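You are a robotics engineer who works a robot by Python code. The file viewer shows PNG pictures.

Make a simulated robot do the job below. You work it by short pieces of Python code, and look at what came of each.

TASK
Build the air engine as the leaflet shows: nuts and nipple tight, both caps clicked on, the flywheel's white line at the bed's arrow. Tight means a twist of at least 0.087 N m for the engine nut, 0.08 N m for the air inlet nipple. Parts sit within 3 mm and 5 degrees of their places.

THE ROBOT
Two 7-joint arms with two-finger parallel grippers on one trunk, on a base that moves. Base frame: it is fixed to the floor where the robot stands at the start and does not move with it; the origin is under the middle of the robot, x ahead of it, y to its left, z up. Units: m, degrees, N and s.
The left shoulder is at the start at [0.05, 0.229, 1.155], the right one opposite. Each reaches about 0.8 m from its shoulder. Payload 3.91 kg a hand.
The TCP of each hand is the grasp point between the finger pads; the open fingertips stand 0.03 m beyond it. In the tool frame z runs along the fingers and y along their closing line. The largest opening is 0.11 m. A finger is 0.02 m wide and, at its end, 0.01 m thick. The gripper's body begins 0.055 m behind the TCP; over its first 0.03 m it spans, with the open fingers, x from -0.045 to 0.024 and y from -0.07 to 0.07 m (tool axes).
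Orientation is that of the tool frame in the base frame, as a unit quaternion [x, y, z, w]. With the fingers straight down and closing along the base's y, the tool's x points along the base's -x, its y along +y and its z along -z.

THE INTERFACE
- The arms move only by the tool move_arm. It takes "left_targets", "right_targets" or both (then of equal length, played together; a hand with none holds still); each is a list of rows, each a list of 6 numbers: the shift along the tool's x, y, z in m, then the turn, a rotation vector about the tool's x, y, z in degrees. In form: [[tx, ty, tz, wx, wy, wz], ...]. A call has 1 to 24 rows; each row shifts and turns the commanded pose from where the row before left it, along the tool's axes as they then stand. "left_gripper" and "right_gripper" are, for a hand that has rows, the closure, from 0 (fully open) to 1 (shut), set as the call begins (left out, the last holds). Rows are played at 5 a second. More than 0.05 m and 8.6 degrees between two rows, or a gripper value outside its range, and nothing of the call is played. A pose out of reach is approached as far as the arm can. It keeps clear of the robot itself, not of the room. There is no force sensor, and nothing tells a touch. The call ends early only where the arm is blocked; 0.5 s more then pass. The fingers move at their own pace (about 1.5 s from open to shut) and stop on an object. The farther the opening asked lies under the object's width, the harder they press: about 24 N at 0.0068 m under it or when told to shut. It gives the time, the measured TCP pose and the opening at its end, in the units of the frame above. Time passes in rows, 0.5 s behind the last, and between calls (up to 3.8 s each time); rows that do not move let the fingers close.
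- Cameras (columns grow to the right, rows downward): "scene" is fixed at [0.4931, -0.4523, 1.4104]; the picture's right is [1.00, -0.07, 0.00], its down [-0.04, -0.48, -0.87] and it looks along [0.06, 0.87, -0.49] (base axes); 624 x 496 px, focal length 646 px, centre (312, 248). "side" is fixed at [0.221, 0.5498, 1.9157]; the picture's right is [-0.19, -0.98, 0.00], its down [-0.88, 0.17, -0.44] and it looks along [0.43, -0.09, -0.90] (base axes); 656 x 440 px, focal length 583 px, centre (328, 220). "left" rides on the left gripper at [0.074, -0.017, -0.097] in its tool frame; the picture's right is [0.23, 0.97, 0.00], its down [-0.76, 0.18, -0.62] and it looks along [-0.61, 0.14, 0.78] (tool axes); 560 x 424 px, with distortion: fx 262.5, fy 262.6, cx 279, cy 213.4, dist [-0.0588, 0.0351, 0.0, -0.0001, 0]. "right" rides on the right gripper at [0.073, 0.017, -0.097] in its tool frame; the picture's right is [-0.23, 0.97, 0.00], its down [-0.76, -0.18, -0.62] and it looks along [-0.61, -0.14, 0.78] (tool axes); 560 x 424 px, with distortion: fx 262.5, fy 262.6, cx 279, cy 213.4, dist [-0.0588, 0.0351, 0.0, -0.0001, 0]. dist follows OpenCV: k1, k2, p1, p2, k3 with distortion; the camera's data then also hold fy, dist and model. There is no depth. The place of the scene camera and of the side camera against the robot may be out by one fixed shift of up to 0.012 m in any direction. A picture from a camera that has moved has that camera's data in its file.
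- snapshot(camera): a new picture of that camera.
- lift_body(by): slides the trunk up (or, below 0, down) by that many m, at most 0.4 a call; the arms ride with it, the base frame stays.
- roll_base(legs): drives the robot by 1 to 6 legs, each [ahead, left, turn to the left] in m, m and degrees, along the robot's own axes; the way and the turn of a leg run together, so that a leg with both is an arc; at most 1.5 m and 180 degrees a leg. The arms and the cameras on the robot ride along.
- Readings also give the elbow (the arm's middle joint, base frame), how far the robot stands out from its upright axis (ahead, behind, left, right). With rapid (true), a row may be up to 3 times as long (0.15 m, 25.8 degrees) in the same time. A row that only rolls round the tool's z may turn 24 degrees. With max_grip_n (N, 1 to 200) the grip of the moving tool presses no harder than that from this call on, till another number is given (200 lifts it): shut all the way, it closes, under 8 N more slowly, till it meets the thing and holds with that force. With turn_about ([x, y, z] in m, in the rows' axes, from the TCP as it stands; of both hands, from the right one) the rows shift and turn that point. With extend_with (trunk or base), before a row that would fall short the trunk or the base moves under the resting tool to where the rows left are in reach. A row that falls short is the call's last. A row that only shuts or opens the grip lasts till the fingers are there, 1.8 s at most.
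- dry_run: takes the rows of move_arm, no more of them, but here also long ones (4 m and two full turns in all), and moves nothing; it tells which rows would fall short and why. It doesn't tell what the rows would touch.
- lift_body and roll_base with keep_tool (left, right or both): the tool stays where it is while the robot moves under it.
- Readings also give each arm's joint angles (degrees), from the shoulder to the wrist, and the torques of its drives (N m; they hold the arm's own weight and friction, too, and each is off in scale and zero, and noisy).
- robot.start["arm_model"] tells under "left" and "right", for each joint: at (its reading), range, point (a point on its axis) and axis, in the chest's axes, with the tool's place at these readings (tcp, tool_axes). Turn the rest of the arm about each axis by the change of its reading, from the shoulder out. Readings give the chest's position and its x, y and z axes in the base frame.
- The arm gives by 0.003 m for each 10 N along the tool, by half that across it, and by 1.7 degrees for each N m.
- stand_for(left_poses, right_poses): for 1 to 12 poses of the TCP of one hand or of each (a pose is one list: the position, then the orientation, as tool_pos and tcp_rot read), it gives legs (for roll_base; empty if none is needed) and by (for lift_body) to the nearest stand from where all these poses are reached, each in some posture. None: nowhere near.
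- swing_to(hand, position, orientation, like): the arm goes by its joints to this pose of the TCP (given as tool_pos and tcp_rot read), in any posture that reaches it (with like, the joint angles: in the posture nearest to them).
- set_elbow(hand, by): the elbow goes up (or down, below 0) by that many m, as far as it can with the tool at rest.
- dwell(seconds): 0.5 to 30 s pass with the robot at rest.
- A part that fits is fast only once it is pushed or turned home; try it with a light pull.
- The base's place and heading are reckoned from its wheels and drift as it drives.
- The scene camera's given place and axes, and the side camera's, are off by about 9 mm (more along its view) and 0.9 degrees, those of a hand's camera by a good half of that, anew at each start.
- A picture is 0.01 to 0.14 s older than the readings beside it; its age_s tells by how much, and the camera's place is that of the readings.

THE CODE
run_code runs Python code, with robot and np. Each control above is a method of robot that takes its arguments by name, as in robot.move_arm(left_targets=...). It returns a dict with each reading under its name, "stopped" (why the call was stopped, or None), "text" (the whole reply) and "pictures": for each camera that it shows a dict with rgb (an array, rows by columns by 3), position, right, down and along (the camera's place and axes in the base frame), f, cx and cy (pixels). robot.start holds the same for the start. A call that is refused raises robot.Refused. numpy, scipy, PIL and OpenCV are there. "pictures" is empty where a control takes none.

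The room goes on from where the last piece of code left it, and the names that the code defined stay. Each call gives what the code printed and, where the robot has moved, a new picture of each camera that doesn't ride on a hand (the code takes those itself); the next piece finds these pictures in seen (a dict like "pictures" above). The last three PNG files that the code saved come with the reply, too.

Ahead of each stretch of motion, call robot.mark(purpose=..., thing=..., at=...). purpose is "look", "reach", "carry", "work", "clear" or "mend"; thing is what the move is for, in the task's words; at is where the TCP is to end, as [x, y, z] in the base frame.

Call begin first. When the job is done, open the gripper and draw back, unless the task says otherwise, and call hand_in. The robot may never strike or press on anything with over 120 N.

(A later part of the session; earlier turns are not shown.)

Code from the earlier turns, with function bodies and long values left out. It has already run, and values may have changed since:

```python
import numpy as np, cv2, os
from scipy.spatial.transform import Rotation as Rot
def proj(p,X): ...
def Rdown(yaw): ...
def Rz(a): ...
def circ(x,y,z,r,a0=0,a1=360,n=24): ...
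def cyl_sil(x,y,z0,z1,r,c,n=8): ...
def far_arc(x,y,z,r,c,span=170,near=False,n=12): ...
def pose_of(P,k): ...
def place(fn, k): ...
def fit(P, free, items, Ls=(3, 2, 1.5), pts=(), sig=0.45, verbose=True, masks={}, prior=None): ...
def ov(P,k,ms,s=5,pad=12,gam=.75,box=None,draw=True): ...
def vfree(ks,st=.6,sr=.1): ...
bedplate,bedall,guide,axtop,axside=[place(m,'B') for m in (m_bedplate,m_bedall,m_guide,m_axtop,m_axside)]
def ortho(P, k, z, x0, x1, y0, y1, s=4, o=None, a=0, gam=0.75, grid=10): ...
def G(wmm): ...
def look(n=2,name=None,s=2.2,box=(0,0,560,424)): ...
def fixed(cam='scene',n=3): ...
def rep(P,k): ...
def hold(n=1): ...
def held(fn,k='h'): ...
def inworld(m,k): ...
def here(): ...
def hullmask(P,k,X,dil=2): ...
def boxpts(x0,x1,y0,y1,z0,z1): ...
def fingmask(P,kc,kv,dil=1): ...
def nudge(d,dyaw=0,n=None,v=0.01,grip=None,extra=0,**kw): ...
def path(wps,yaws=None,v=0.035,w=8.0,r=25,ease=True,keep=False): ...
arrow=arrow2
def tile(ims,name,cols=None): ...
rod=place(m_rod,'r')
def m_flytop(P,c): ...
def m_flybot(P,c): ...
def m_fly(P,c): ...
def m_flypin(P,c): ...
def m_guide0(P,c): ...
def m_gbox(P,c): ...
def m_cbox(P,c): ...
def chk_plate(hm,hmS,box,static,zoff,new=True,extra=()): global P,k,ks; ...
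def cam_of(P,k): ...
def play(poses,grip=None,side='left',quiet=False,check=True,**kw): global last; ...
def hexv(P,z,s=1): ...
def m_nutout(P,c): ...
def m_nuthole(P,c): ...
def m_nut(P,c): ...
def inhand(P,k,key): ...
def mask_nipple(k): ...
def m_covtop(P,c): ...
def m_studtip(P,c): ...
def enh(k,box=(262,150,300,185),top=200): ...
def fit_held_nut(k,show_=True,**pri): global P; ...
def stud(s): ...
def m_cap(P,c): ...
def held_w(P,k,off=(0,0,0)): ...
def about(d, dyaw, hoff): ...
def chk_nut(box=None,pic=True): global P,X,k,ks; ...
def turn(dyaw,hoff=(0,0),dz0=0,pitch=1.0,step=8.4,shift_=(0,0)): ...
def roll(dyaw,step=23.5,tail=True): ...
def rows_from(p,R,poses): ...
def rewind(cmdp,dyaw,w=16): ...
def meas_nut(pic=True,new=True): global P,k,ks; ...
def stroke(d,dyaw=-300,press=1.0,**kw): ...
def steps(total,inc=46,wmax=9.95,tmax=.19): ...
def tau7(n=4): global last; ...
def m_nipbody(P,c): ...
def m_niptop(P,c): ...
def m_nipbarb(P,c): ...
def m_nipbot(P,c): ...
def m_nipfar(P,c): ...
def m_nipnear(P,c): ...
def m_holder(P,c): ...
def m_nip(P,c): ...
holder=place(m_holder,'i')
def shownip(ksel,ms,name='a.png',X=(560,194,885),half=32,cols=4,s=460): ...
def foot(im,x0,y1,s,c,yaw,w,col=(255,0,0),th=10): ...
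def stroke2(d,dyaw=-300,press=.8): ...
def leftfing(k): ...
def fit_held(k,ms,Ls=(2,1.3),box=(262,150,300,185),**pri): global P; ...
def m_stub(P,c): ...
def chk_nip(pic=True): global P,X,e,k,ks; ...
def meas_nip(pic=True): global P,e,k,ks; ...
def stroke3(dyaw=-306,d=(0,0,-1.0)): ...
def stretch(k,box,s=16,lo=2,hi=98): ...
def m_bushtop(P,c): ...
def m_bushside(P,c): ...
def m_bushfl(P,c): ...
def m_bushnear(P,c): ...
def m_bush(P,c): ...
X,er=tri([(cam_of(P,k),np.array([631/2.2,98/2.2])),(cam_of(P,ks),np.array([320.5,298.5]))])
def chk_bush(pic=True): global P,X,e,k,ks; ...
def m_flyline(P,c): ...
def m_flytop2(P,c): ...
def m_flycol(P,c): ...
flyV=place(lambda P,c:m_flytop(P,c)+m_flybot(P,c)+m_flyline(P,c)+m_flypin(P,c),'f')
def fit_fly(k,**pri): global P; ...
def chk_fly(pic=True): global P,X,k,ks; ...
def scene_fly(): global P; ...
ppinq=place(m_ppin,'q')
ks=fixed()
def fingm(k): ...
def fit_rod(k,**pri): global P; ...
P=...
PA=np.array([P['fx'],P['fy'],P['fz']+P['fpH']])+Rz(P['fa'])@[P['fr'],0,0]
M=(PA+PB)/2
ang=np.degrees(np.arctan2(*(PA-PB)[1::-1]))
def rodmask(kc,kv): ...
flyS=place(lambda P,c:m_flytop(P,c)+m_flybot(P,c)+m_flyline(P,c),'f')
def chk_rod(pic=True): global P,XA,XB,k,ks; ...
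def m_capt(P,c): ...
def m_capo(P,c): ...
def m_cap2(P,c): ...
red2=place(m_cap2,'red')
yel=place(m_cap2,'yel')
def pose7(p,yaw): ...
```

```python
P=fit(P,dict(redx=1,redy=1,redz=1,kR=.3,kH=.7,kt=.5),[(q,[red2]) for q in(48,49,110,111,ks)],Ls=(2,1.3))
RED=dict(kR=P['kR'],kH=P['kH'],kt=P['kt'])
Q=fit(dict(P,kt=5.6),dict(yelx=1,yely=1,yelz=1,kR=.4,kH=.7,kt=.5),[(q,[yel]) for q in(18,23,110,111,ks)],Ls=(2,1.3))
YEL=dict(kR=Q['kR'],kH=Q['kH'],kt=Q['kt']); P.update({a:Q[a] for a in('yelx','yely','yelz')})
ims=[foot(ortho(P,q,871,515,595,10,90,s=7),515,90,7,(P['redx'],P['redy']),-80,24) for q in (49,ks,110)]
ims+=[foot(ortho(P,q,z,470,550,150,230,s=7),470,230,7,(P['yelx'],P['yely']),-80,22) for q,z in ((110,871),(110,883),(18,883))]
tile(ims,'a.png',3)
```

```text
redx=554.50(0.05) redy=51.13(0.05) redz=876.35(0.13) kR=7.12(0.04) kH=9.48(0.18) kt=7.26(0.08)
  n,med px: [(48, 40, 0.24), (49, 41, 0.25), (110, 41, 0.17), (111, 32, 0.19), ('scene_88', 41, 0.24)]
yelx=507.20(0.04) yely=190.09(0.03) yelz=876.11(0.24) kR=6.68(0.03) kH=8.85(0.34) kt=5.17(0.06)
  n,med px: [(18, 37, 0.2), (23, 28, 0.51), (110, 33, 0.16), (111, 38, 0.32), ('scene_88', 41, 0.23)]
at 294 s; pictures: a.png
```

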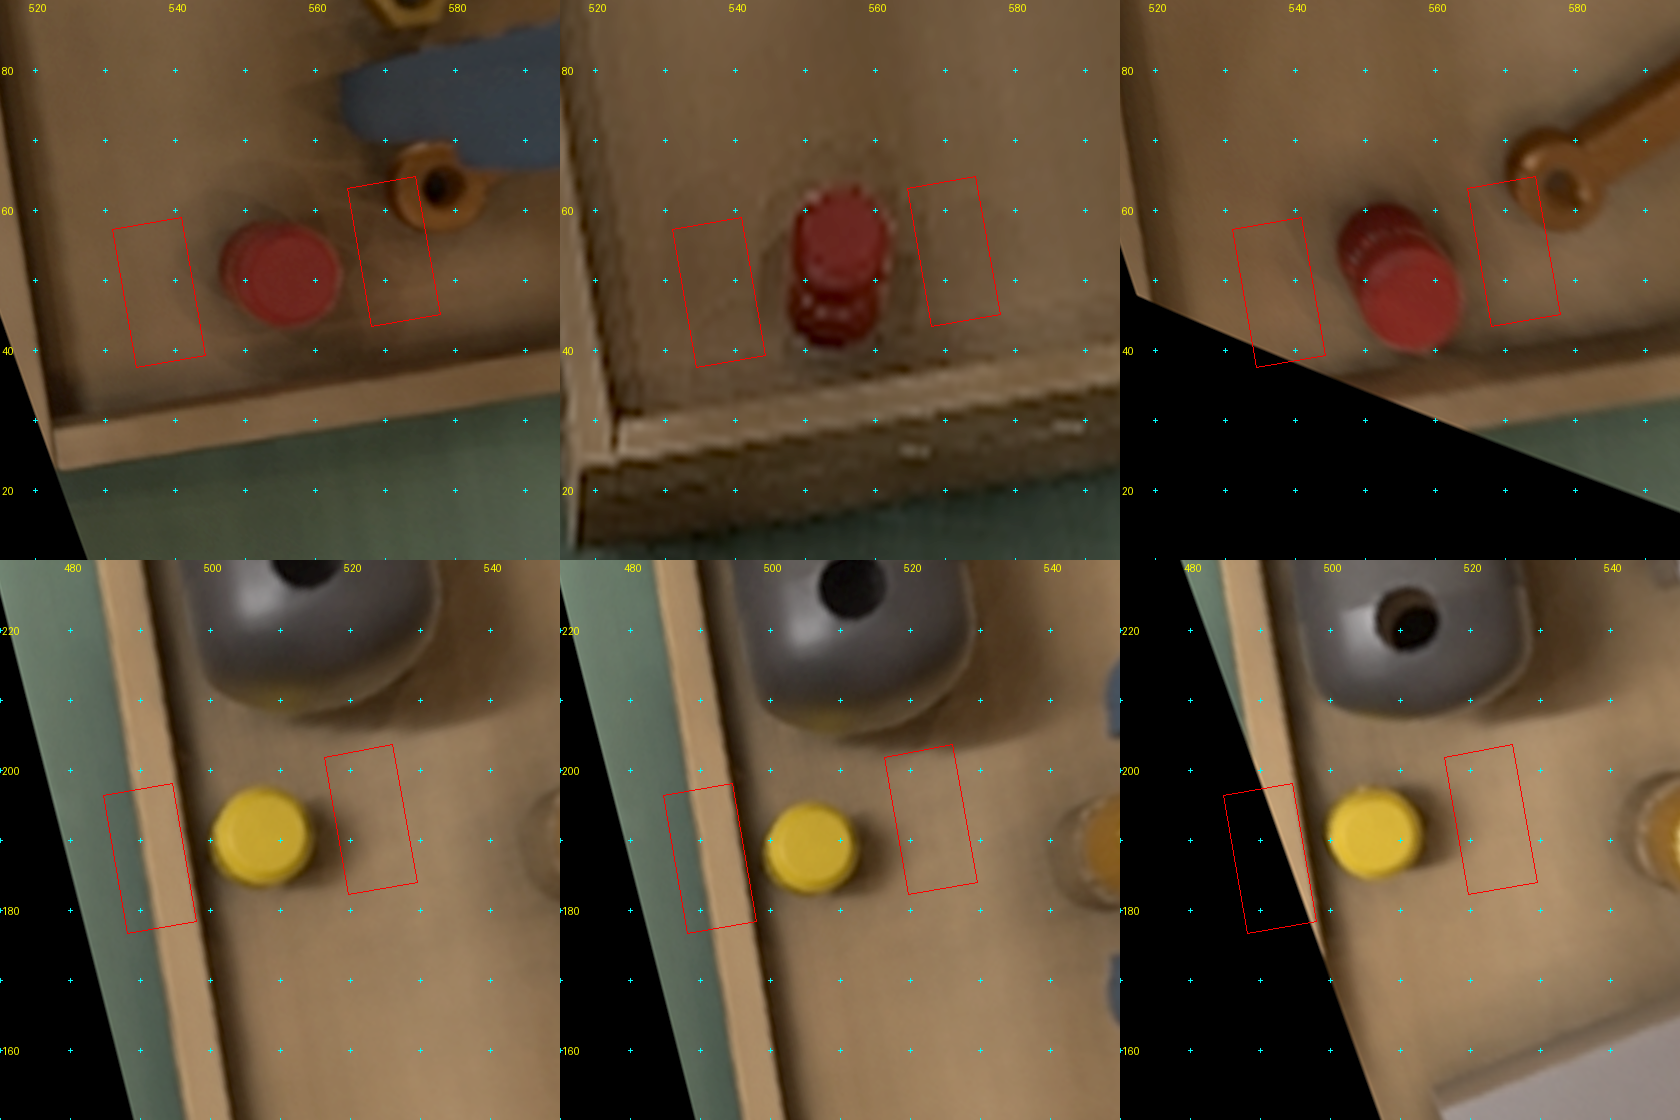

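```python
robot.mark(purpose='clear',thing='connecting rod',at=[.767,.158,.955])
nudge([0,0,1.2],n=1,quiet=True)
play(hold(1),grip=G(16),quiet=True)
robot.mark(purpose='reach',thing='red cap',at=[.5545,.0511,.899])
p=here(); tgt=np.array([P['redx'],P['redy'],0])+[.3,.6,0]
play(path([[p[0],p[1],962],[600,74,948],[tgt[0],tgt[1],926],[tgt[0],tgt[1],911]],-80,r=18),grip=G(24))
k=look(name='b.png'); ks=fixed()
P.update(RED); P['kt']=6.2
redo=place(m_capo,'red')
P=fit(P,vfree([k],.8,.1),[(k,[redo,holder])],Ls=(4,2,1.3)); rep(P,k); inhand(P,k,'red')
u,v=np.int32(proj(cam_of(P,ks),(M+[0,0,0])*1e-3))
P.update(rx=M[0],ry=M[1],rz=897.8,ra=ang)
tile([ov(P,k,[redo],s=8,box=(230,100,340,210)),ov(P,ks,[rod,flyV,ppinq,arrow],s=9,box=(u-52,v-46,u+48,v+50))],'a.png')
```

```text
t297.7 pos [0.5539 0.05   0.9107] yaw -79.70 err mm [-0.9  -1.73 -0.3 ] rot [-0.03  0.32  0.3 ] w 0.0238 stop None
   q [-48.9, 123.0, 26.1, 140.8, 82.7, -56.4, 15.3] tau [7.84, 3.5, 3.34, 0.24, -0.01, 0.07, -0.07]
v170_0=0.80(0.27) v170_1=-0.44(0.29) v170_2=0.74(0.69) v170_3=0.01(0.09) v170_4=0.04(0.09) v170_5=0.01(0.10)
  n,med px: [(170, 32, 0.21)]
view 170 tool [554.74  50.52 909.84] yaw -79.61 tilt [-0.01  0.24] | -cmd [-0.06 -1.21 -1.16] [-0.01  0.24  0.39] | raw [-0.8 -0.   0.9] read [-0.8 -0.5  0.9] fk [-0.8 -0.3  2.3]
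red in hand [ -0.62   0.02 -33.49] angle 79.6
at 298 s; pictures: scene, side, b.png, a.png
```

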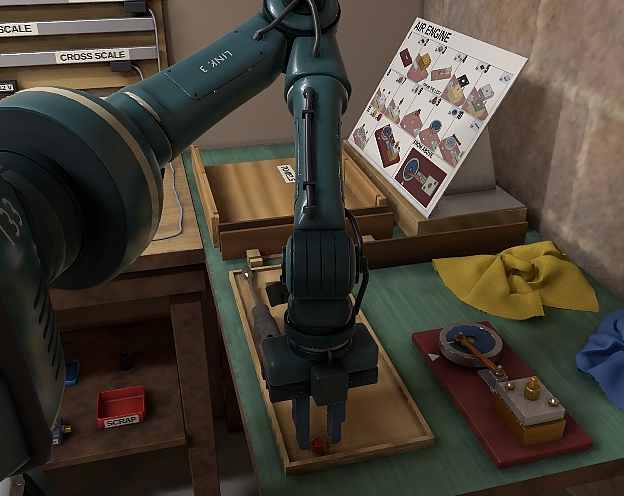

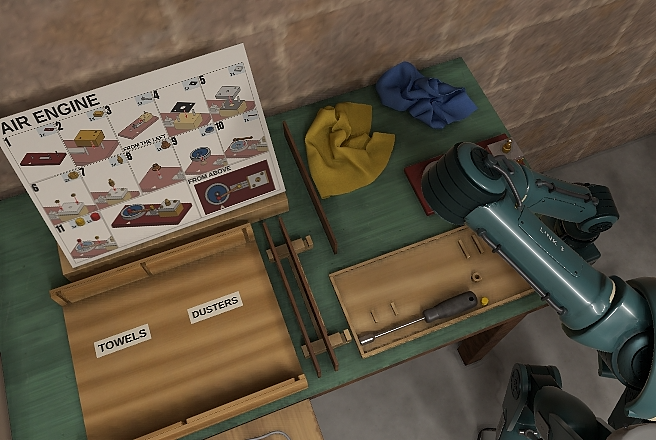

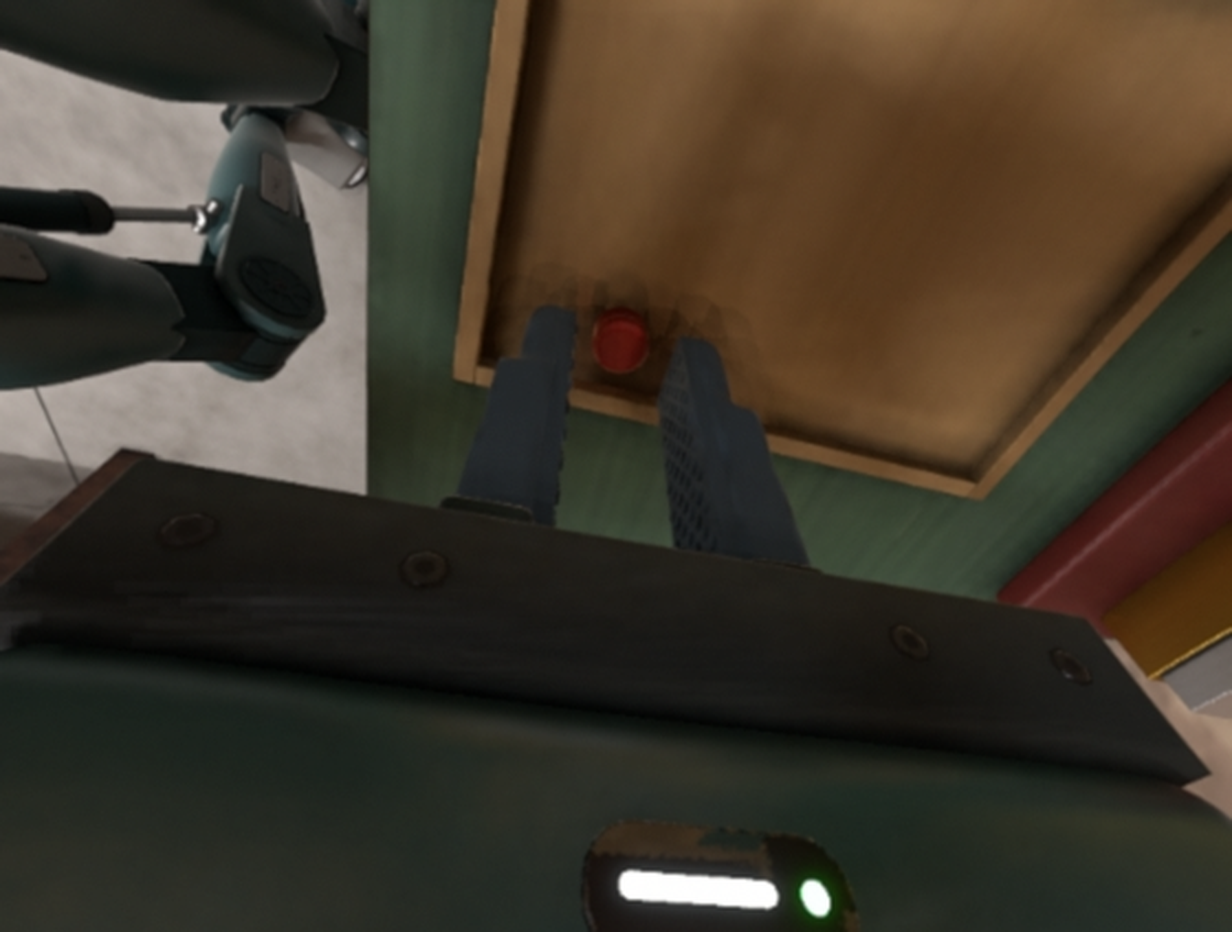

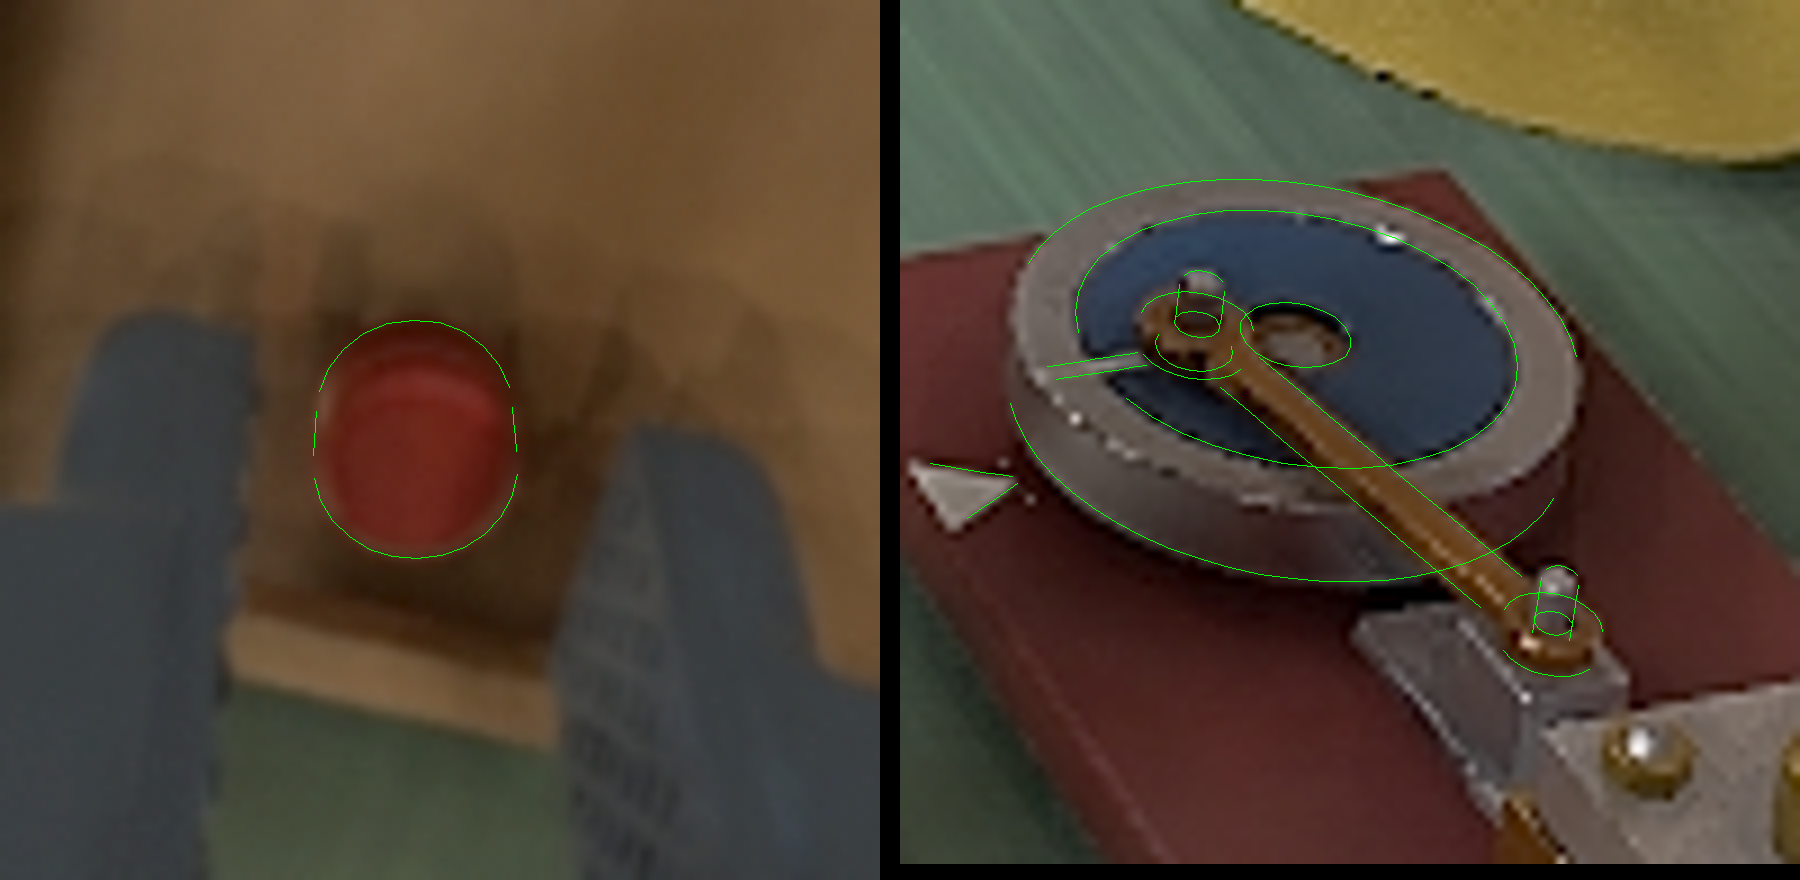

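```python
nudge([0,.3,-10.5],dyaw=-.2,n=2)
k=look()
P=fit(P,vfree([k],.7,.1),[(k,[redo,holder])],Ls=(3,2,1.3)); rep(P,k); d=inhand(P,k,'red'); k0=k
assert np.abs(d[:2]).max()<3 and abs(d[2]+23.3)<1.8
play(hold(1),grip=1.0)
k=look()
P.update(hx=d[0],hy=0,hz=d[2],ha=0,hrx=0,hry=0)
hcap=held(m_capo)
e=fit_held(k,[hcap],hx=1,hy=.2,hz=.3,hrx=.5,hry=1)
tile([ov(P,k0,[redo],s=12,box=(245,125,320,200)),ov(P,('f',e),[hcap],s=12,box=(245,125,320,200))],'a.png')
```

```text
t298.5 pos [0.5524 0.0495 0.9004] yaw -80.18 err mm [-2.4  -2.53 -0.1 ] rot [-0.03  0.32  0.02] w 0.0238 stop None
   q [-51.4, 124.0, 26.0, 140.1, 80.3, -54.9, 16.4] tau [7.79, 3.43, 3.15, 0.85, -0.12, 0.05, 0.03]
v171_0=1.71(0.25) v171_1=0.64(0.27) v171_2=0.69(0.62) v171_3=-0.04(0.09) v171_4=0.09(0.09) v171_5=0.01(0.10)
  n,med px: [(171, 32, 0.22)]
view 171 tool [554.65  49.6  899.86] yaw -80.06 tilt [-0.01  0.25] | -cmd [-0.15 -2.43 -0.64] [-0.01  0.25  0.14] | raw [-2.   0.4 -0.3] read [-2.3 -0.1  0.5] fk [-0.3 -0.4  1.8]
red in hand [ -1.53   0.22 -23.51] angle 80.1
t299.1 pos [0.5522 0.0497 0.9003] yaw -80.02 err mm [-2.6  -2.33 -0.2 ] rot [-0.1   0.24  0.18] w 0.0132 stop None
   q [-51.4, 124.0, 26.0, 140.2, 80.3, -54.9, 16.4] tau [7.23, 3.93, 3.68, 0.58, -0.05, 0.07, -0.04]
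hx=-1.22(0.20) hy=0.08(0.13) hz=-23.39(0.28) hrx=0.12(0.49) hry=0.19(0.98)
  n,med px: [(('f', 173), 20, 0.38)]
at 299 s; pictures: scene, side, a.png
```

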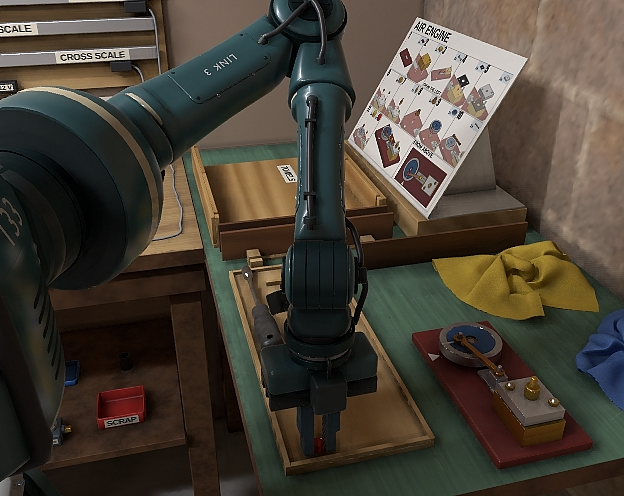

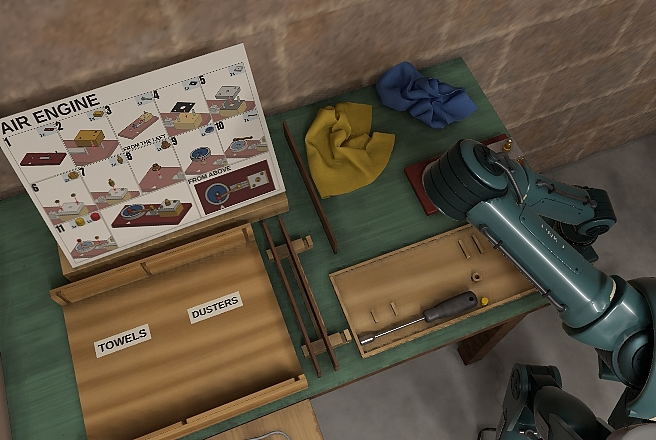

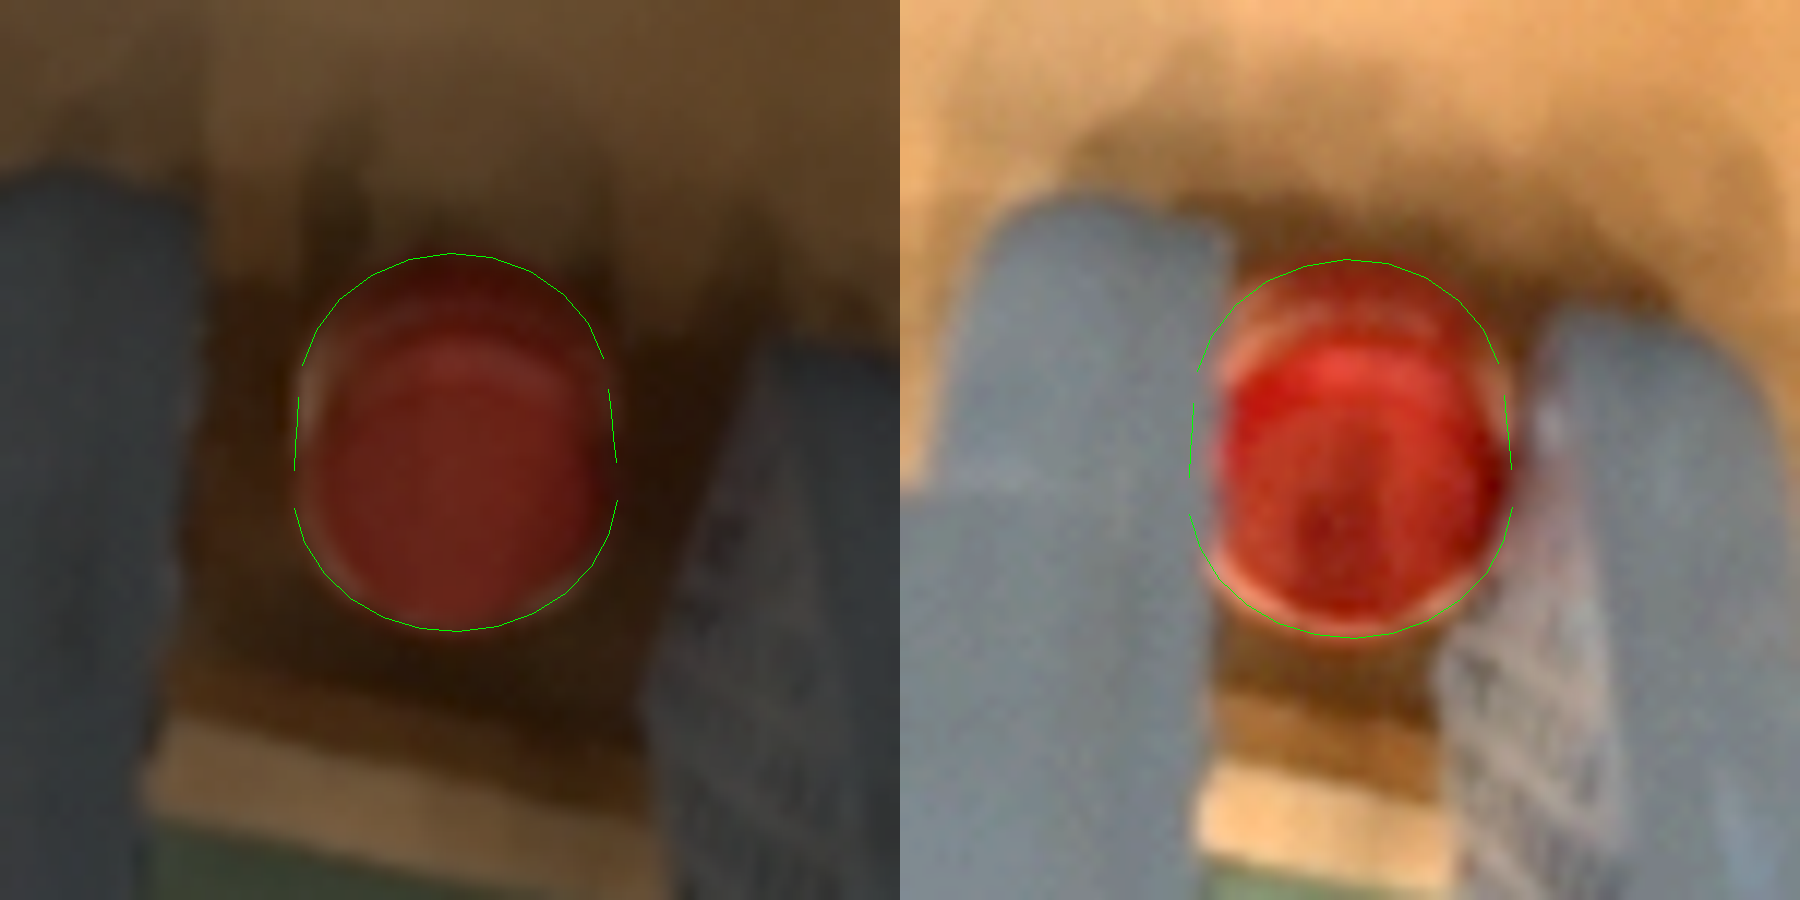

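```python
robot.mark(purpose='carry',thing='red cap',at=[.7537,.193,.931])
yw=-112; h=np.array([P['hx'],P['hy'],0]); tgt=PA-Rz(yw)@h+[-.3,-.3,0]; tgt[2]=941.5
p=here()
play(path([[p[0],p[1],921],[600,78,950],[tgt[0],tgt[1],962],tgt],yw,r=18))
PIN=PA
def capmask(kc,kv): return hullmask(P,kc,np.array([held_w(P,kv,a) for a in np.r_[circ(0,0,0,8),circ(0,0,-10,8)]]),1)
def staticrod(kc): 
    m=0; t,R=pose_of(P,'r'); L=37.5
    for q in (np.r_[circ(L,0,0,8.5),circ(L,0,-4,8.5)],np.r_[circ(-L,0,0,7),circ(-L,0,-4,7)],boxpts(-L,L,-4,4,-4,0)): m=m|hullmask(P,kc,q@R.T+t,1)
    return m
def chk_cap(pic=True,stat=None,joint=True):
    global P,k,ks,X,e
    k=look(); ks=fixed()
    P=fit(P,vfree([k],.6,.08),[(k,stat or [flyS,bedplate,arrow])],Ls=(3,2,1.3),masks={k:capmask(k,k)|staticrod(k)},verbose=False); rep(P,k)
    e=enh(k)
    P=fit(P,dict(hx=.6,hy=.2,hz=.6,hrx=.4,hry=.8),[(('f',e),[hcap])]+([(ks,[inworld(hcap,k)])] if joint else []),Ls=(2,1.3),masks={('f',e):leftfing(k),ks:fingmask(P,ks,k,0)})
    X=held_w(P,k,(0,0,-P['kH'])); print('cap mouth - pin top',np.round(X-PIN,2),' above rod',round(X[2]-P['rz'],2))
    u,v=np.int32(proj(cam_of(P,ks),PIN*1e-3))
    if pic: tile([ov(P,k,[flyV,arrow,rod,ppinq,inworld(hcap,k)],s=6,box=(205,80,355,230),gam=.65),ov(P,ks,[inworld(hcap,k),flyV,ppinq,rod],s=18,box=(u-25,v-27,u+25,v+23))],'a.png')
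chk_cap()
```

```text
t301.6 pos [0.7534 0.1914 0.941 ] yaw -111.92 err mm [ 0.5  -0.19 -0.5 ] rot [-0.09 -0.06  0.08] w 0.0131 stop None
   q [-43.1, 110.8, 23.9, 97.6, 103.3, -67.6, -74.0] tau [9.4, 7.35, 5.23, -0.83, -0.15, 0.08, 0.0]
view 174 tool [754.06 192.08 939.85] yaw -112.03 tilt [-0.07 -0.07] | -cmd [ 1.15  0.49 -1.65] [-0.07 -0.07 -0.03] | raw [-0.5  1.3 -0.6] read [-0.7 -0.7  1.2] fk [-0.3 -1.   1.3]
hx=-1.82(0.15) hy=-0.08(0.10) hz=-23.16(0.17) hrx=0.11(0.39) hry=0.16(0.77)
  n,med px: [(('f', 175), 20, 0.44), ('scene_90', 15, 0.12)]
cap mouth - pin top [1.   0.78 2.02]  above rod 9.41
at 302 s; pictures: scene, side, a.png
```

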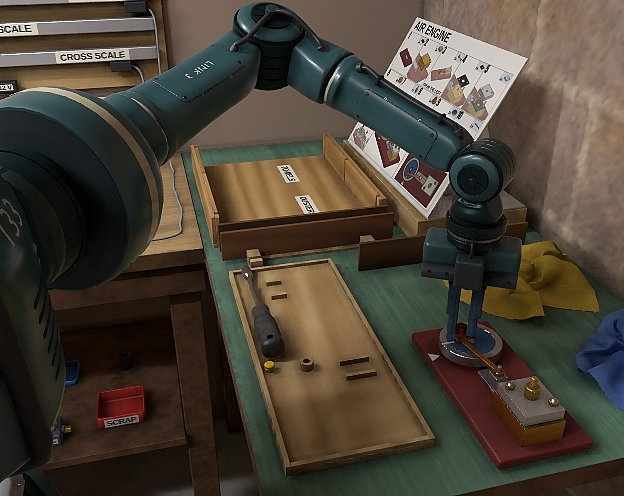

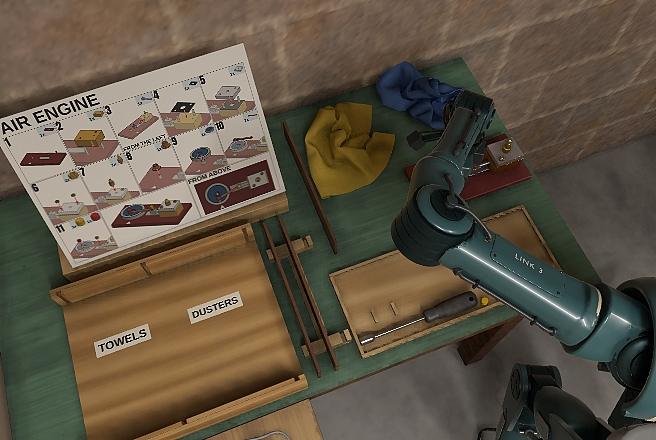

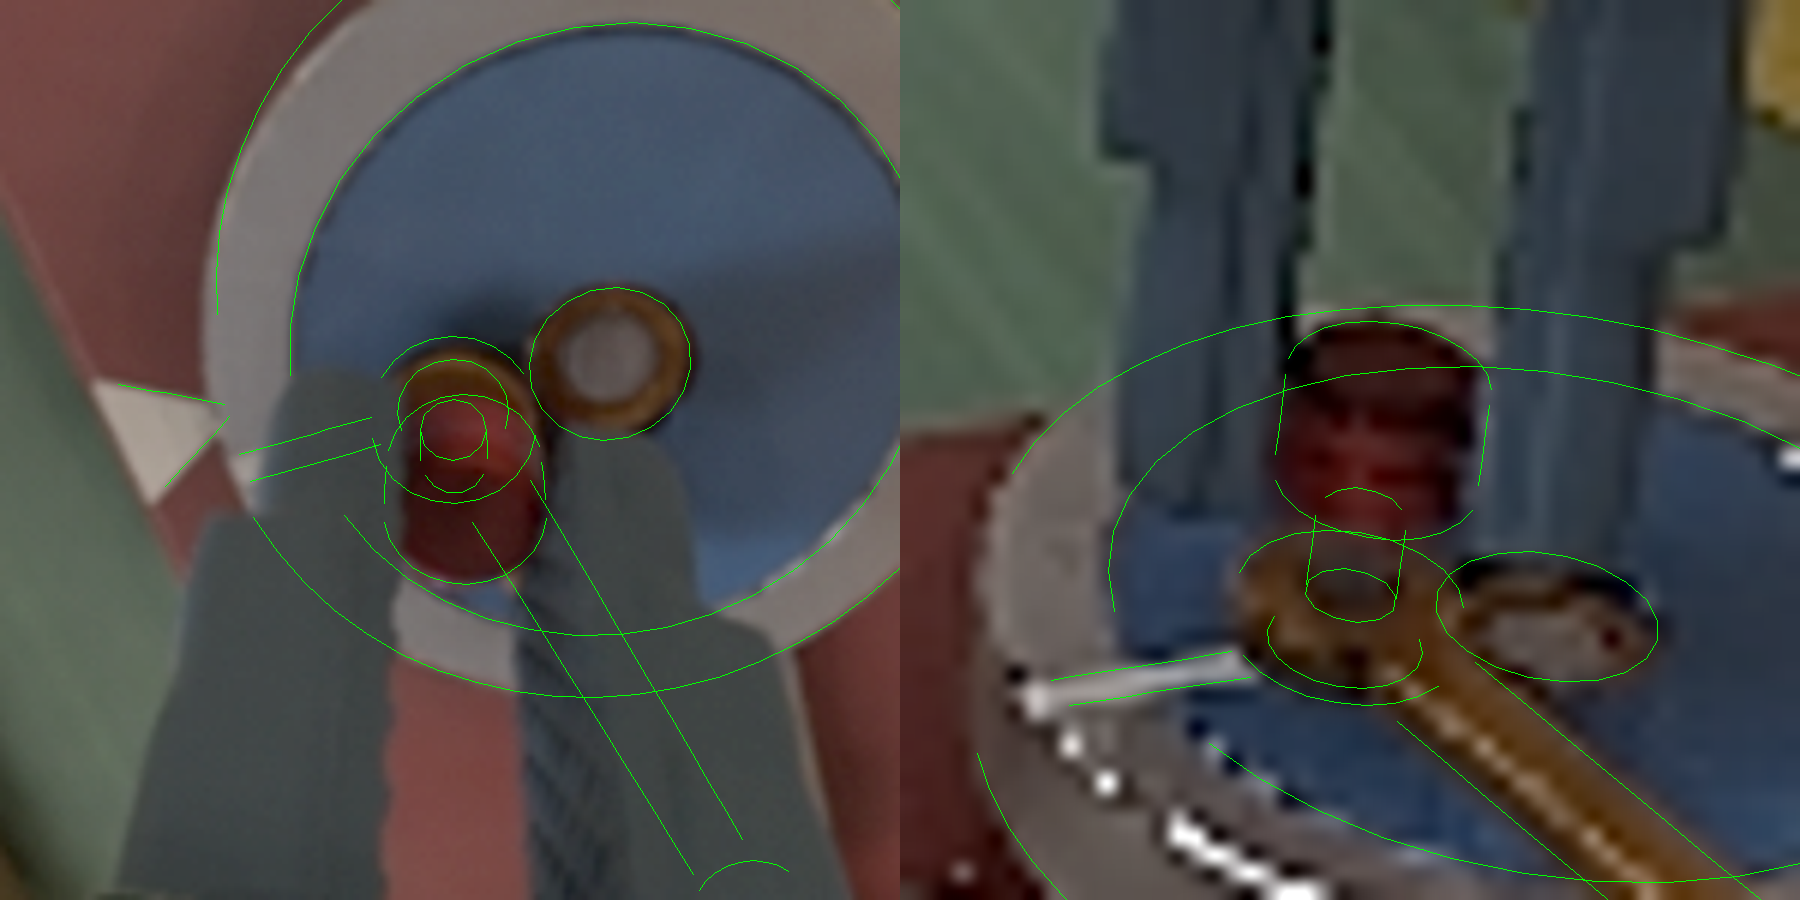

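```python
nudge([-.6,-.4,-1.2],n=1)
chk_cap()
```

```text
t302.1 pos [0.7529 0.1909 0.9396] yaw -111.86 err mm [ 0.6  -0.29 -0.7 ] rot [-0.16  0.03  0.14] w 0.0132 stop None
   q [-43.1, 110.8, 23.8, 97.9, 103.1, -67.5, -73.6] tau [8.53, 8.03, 5.45, -1.19, -0.06, 0.06, -0.02]
view 176 tool [752.82 191.12 938.85] yaw -111.96 tilt [-0.08 -0.08] | -cmd [ 0.51 -0.06 -1.45] [-0.08 -0.08  0.04] | raw [ 0.2  0.  -1.3] read [ 0.1 -0.2  0.7] fk [-0.2 -0.7  1.5]
hx=-1.82(0.14) hy=-0.15(0.10) hz=-23.02(0.17) hrx=0.10(0.39) hry=0.18(0.77)
  n,med px: [(('f', 177), 20, 0.26), ('scene_91', 14, 0.17)]
cap mouth - pin top [-0.3  -0.14  1.17]  above rod 8.55
at 302 s; pictures: scene, side, a.png
```

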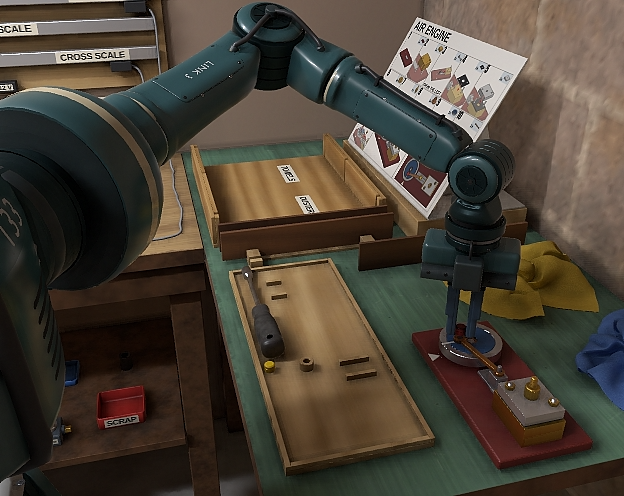

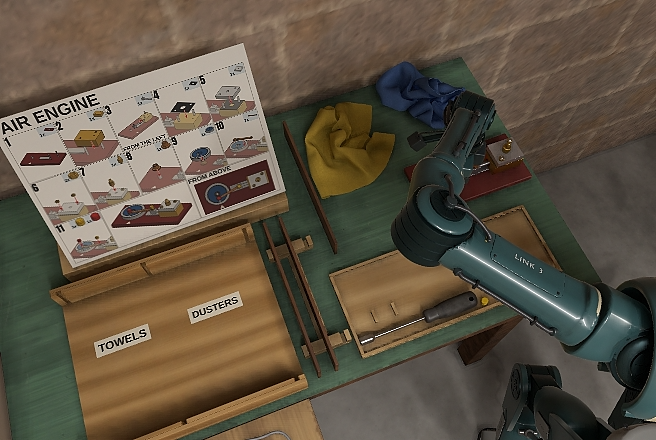

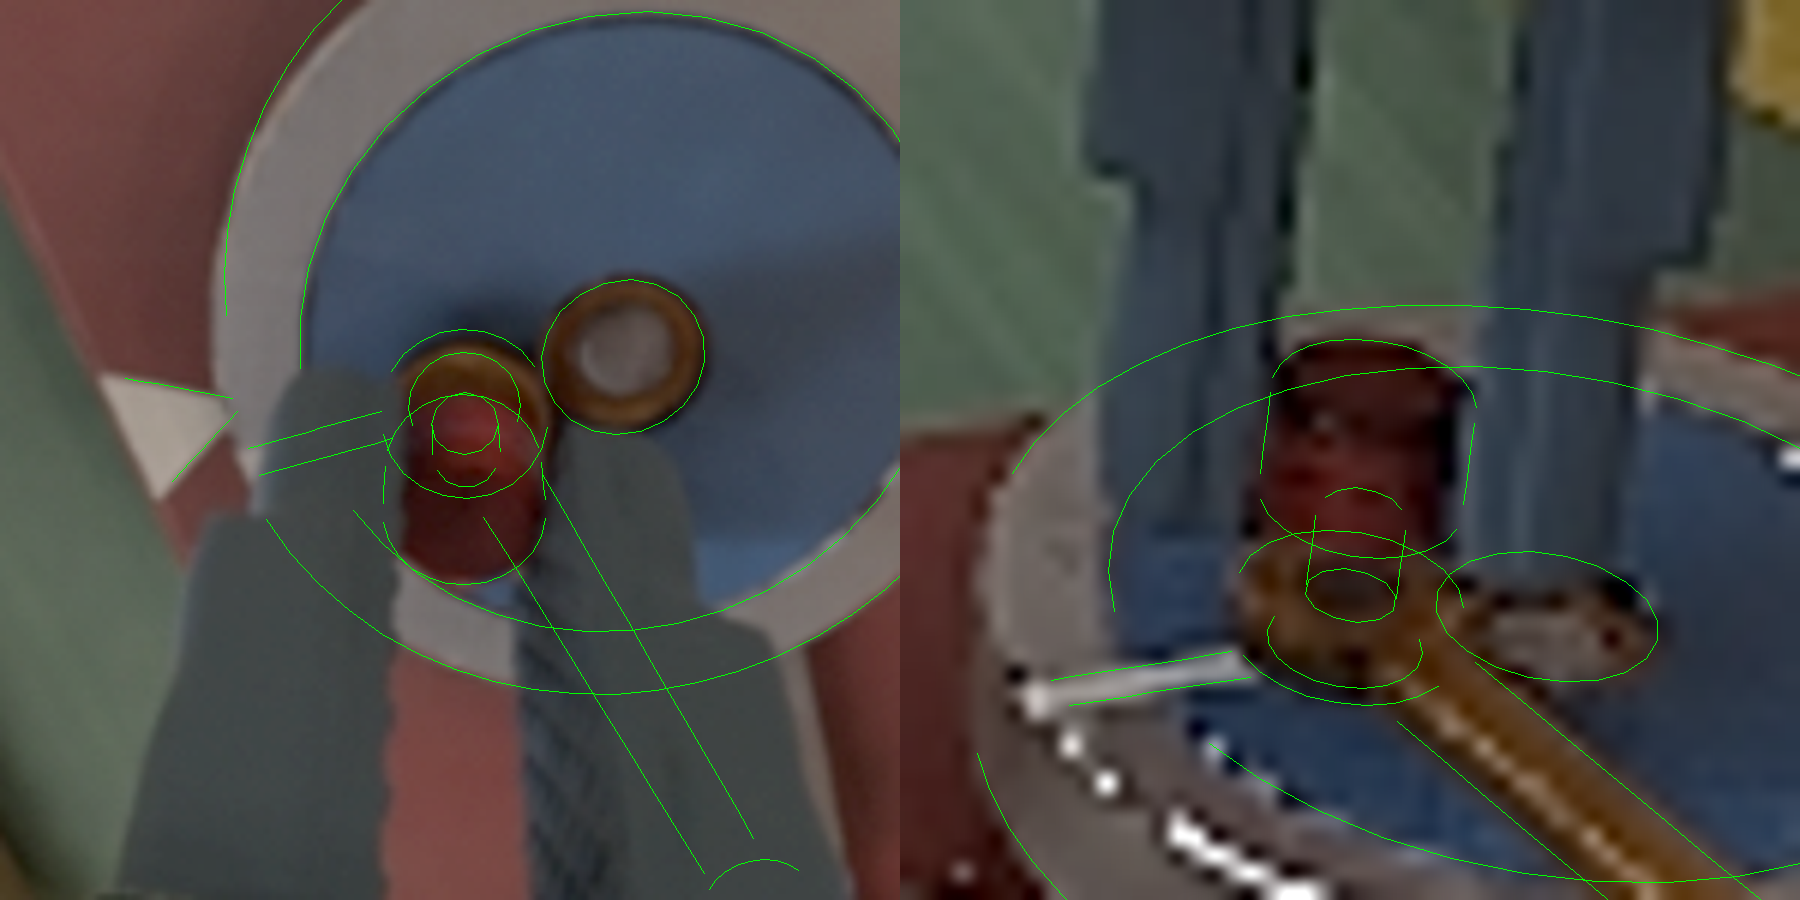

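```python
nudge([.3,.1,-5.5],n=3)
chk_cap()
```

```text
t303.0 pos [0.7519 0.1916 0.9343] yaw -111.86 err mm [-0.7   0.31 -0.5 ] rot [-0.13  0.19  0.14] w 0.0132 stop None
   q [-43.9, 111.0, 23.8, 97.7, 103.1, -66.7, -73.7] tau [8.69, 7.81, 5.14, -1.21, -0.03, -0.05, -0.03]
view 178 tool [753.01 191.27 933.99] yaw -111.90 tilt [-0.1  -0.01] | -cmd [ 0.4  -0.02 -0.81] [-0.1  -0.01  0.1 ] | raw [-1.  -0.8 -0.6] read [-1.1  0.3  0.3] fk [ 0.  -0.9  2. ]
hx=-2.14(0.15) hy=0.01(0.10) hz=-23.12(0.19) hrx=0.20(0.39) hry=0.49(0.78)
  n,med px: [(('f', 179), 20, 0.29), ('scene_92', 14, 0.12)]
cap mouth - pin top [ 0.15  0.26 -3.79]  above rod 3.59
at 303 s; pictures: scene, side, a.png
```

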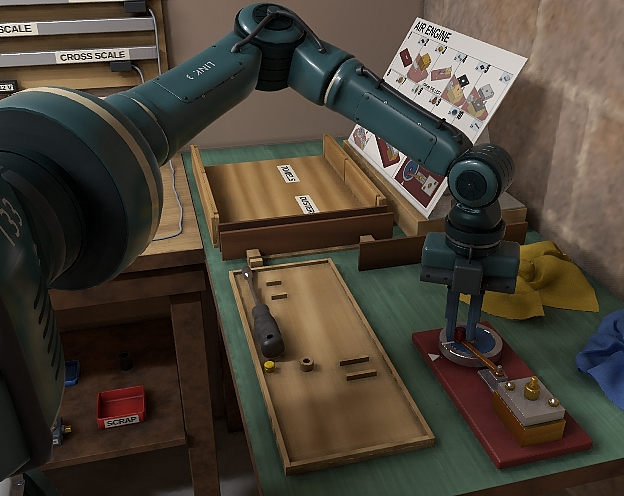

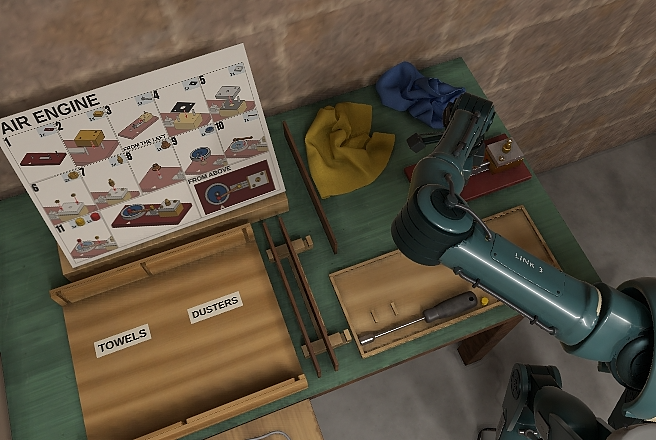

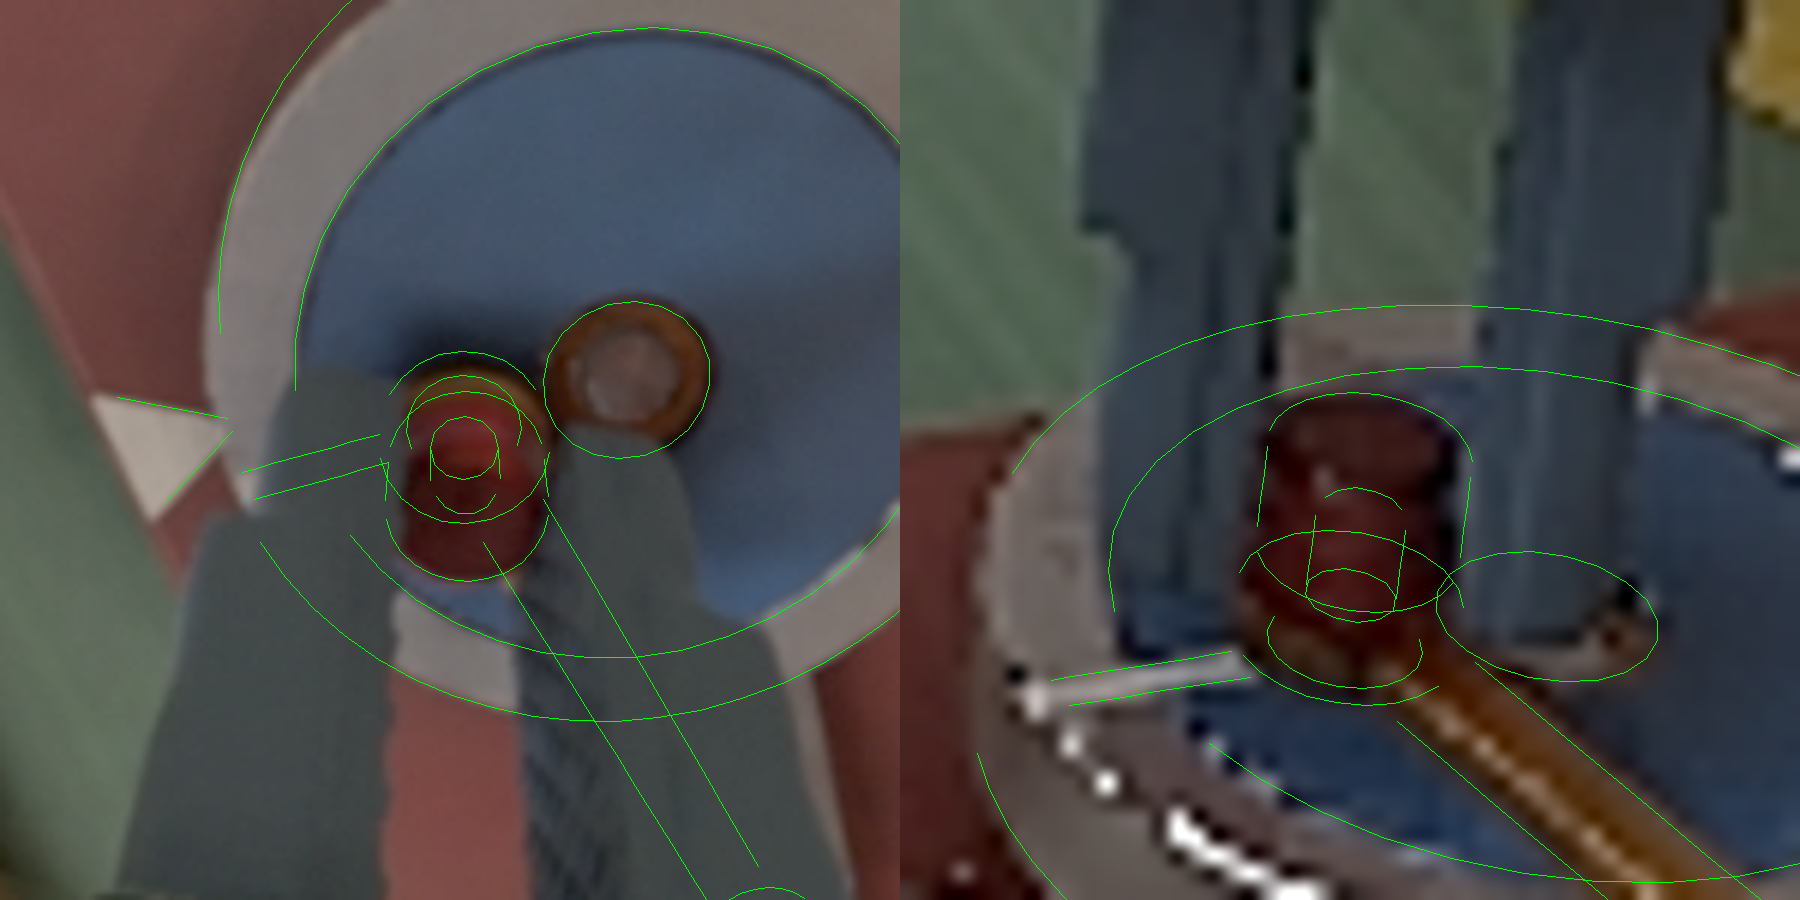

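```python
robot.mark(purpose='work',thing='red cap',at=[.753,.1913,.9305])
nudge([0,0,-4.5],n=2)
chk_cap(pic=False)
nudge([0,0,-4],n=2)
chk_cap()
```

```text
t303.7 pos [0.7524 0.1915 0.9339] yaw -112.02 err mm [-0.2   0.21  3.6 ] rot [-0.13 -0.22 -0.02] w 0.0132 stop None
   q [-44.2, 111.0, 23.8, 97.6, 103.0, -66.3, -73.8] tau [5.99, 5.88, 2.66, -0.26, -0.17, 0.32, 0.05]
view 180 tool [753.38 191.18 933.75] yaw -112.09 tilt [-0.1 -0.2] | -cmd [ 0.78 -0.11  3.45] [-0.1  -0.2  -0.09] | raw [-0.4 -0.3 -0.7] read [-1.   0.3  0.1] fk [-1.   0.1 -0. ]
hx=-2.13(0.14) hy=-0.05(0.10) hz=-23.10(0.18) hrx=0.16(0.39) hry=0.59(0.77)
  n,med px: [(('f', 181), 20, 0.24), ('scene_93', 14, 0.19)]
cap mouth - pin top [ 0.57  0.21 -4.01]  above rod 3.37
t304.5 pos [0.7517 0.1912 0.9335] yaw -112.02 err mm [-0.9  -0.09  7.2 ] rot [ 0.03 -0.25 -0.02] w 0.0133 stop None
   q [-44.6, 111.2, 23.8, 97.4, 103.1, -66.0, -73.8] tau [4.03, 6.14, 2.3, -0.73, -0.25, 0.87, 0.0]
view 182 tool [753.05 191.23 932.54] yaw -112.07 tilt [ 0.01 -0.28] | -cmd [ 0.44 -0.06  6.24] [ 0.01 -0.28 -0.07] | raw [-0.4 -0.4 -0.2] read [-1.3 -0.   1. ] fk [-1.5 -1.5  0.5]
hx=-1.96(0.15) hy=-0.09(0.10) hz=-23.18(0.20) hrx=0.15(0.39) hry=0.69(0.78)
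  n,med px: [(('f', 183), 20, 0.19), ('scene_94', 14, 0.22)]
cap mouth - pin top [ 0.19  0.19 -5.29]  above rod 2.1
at 304 s; pictures: scene, side, a.png
```

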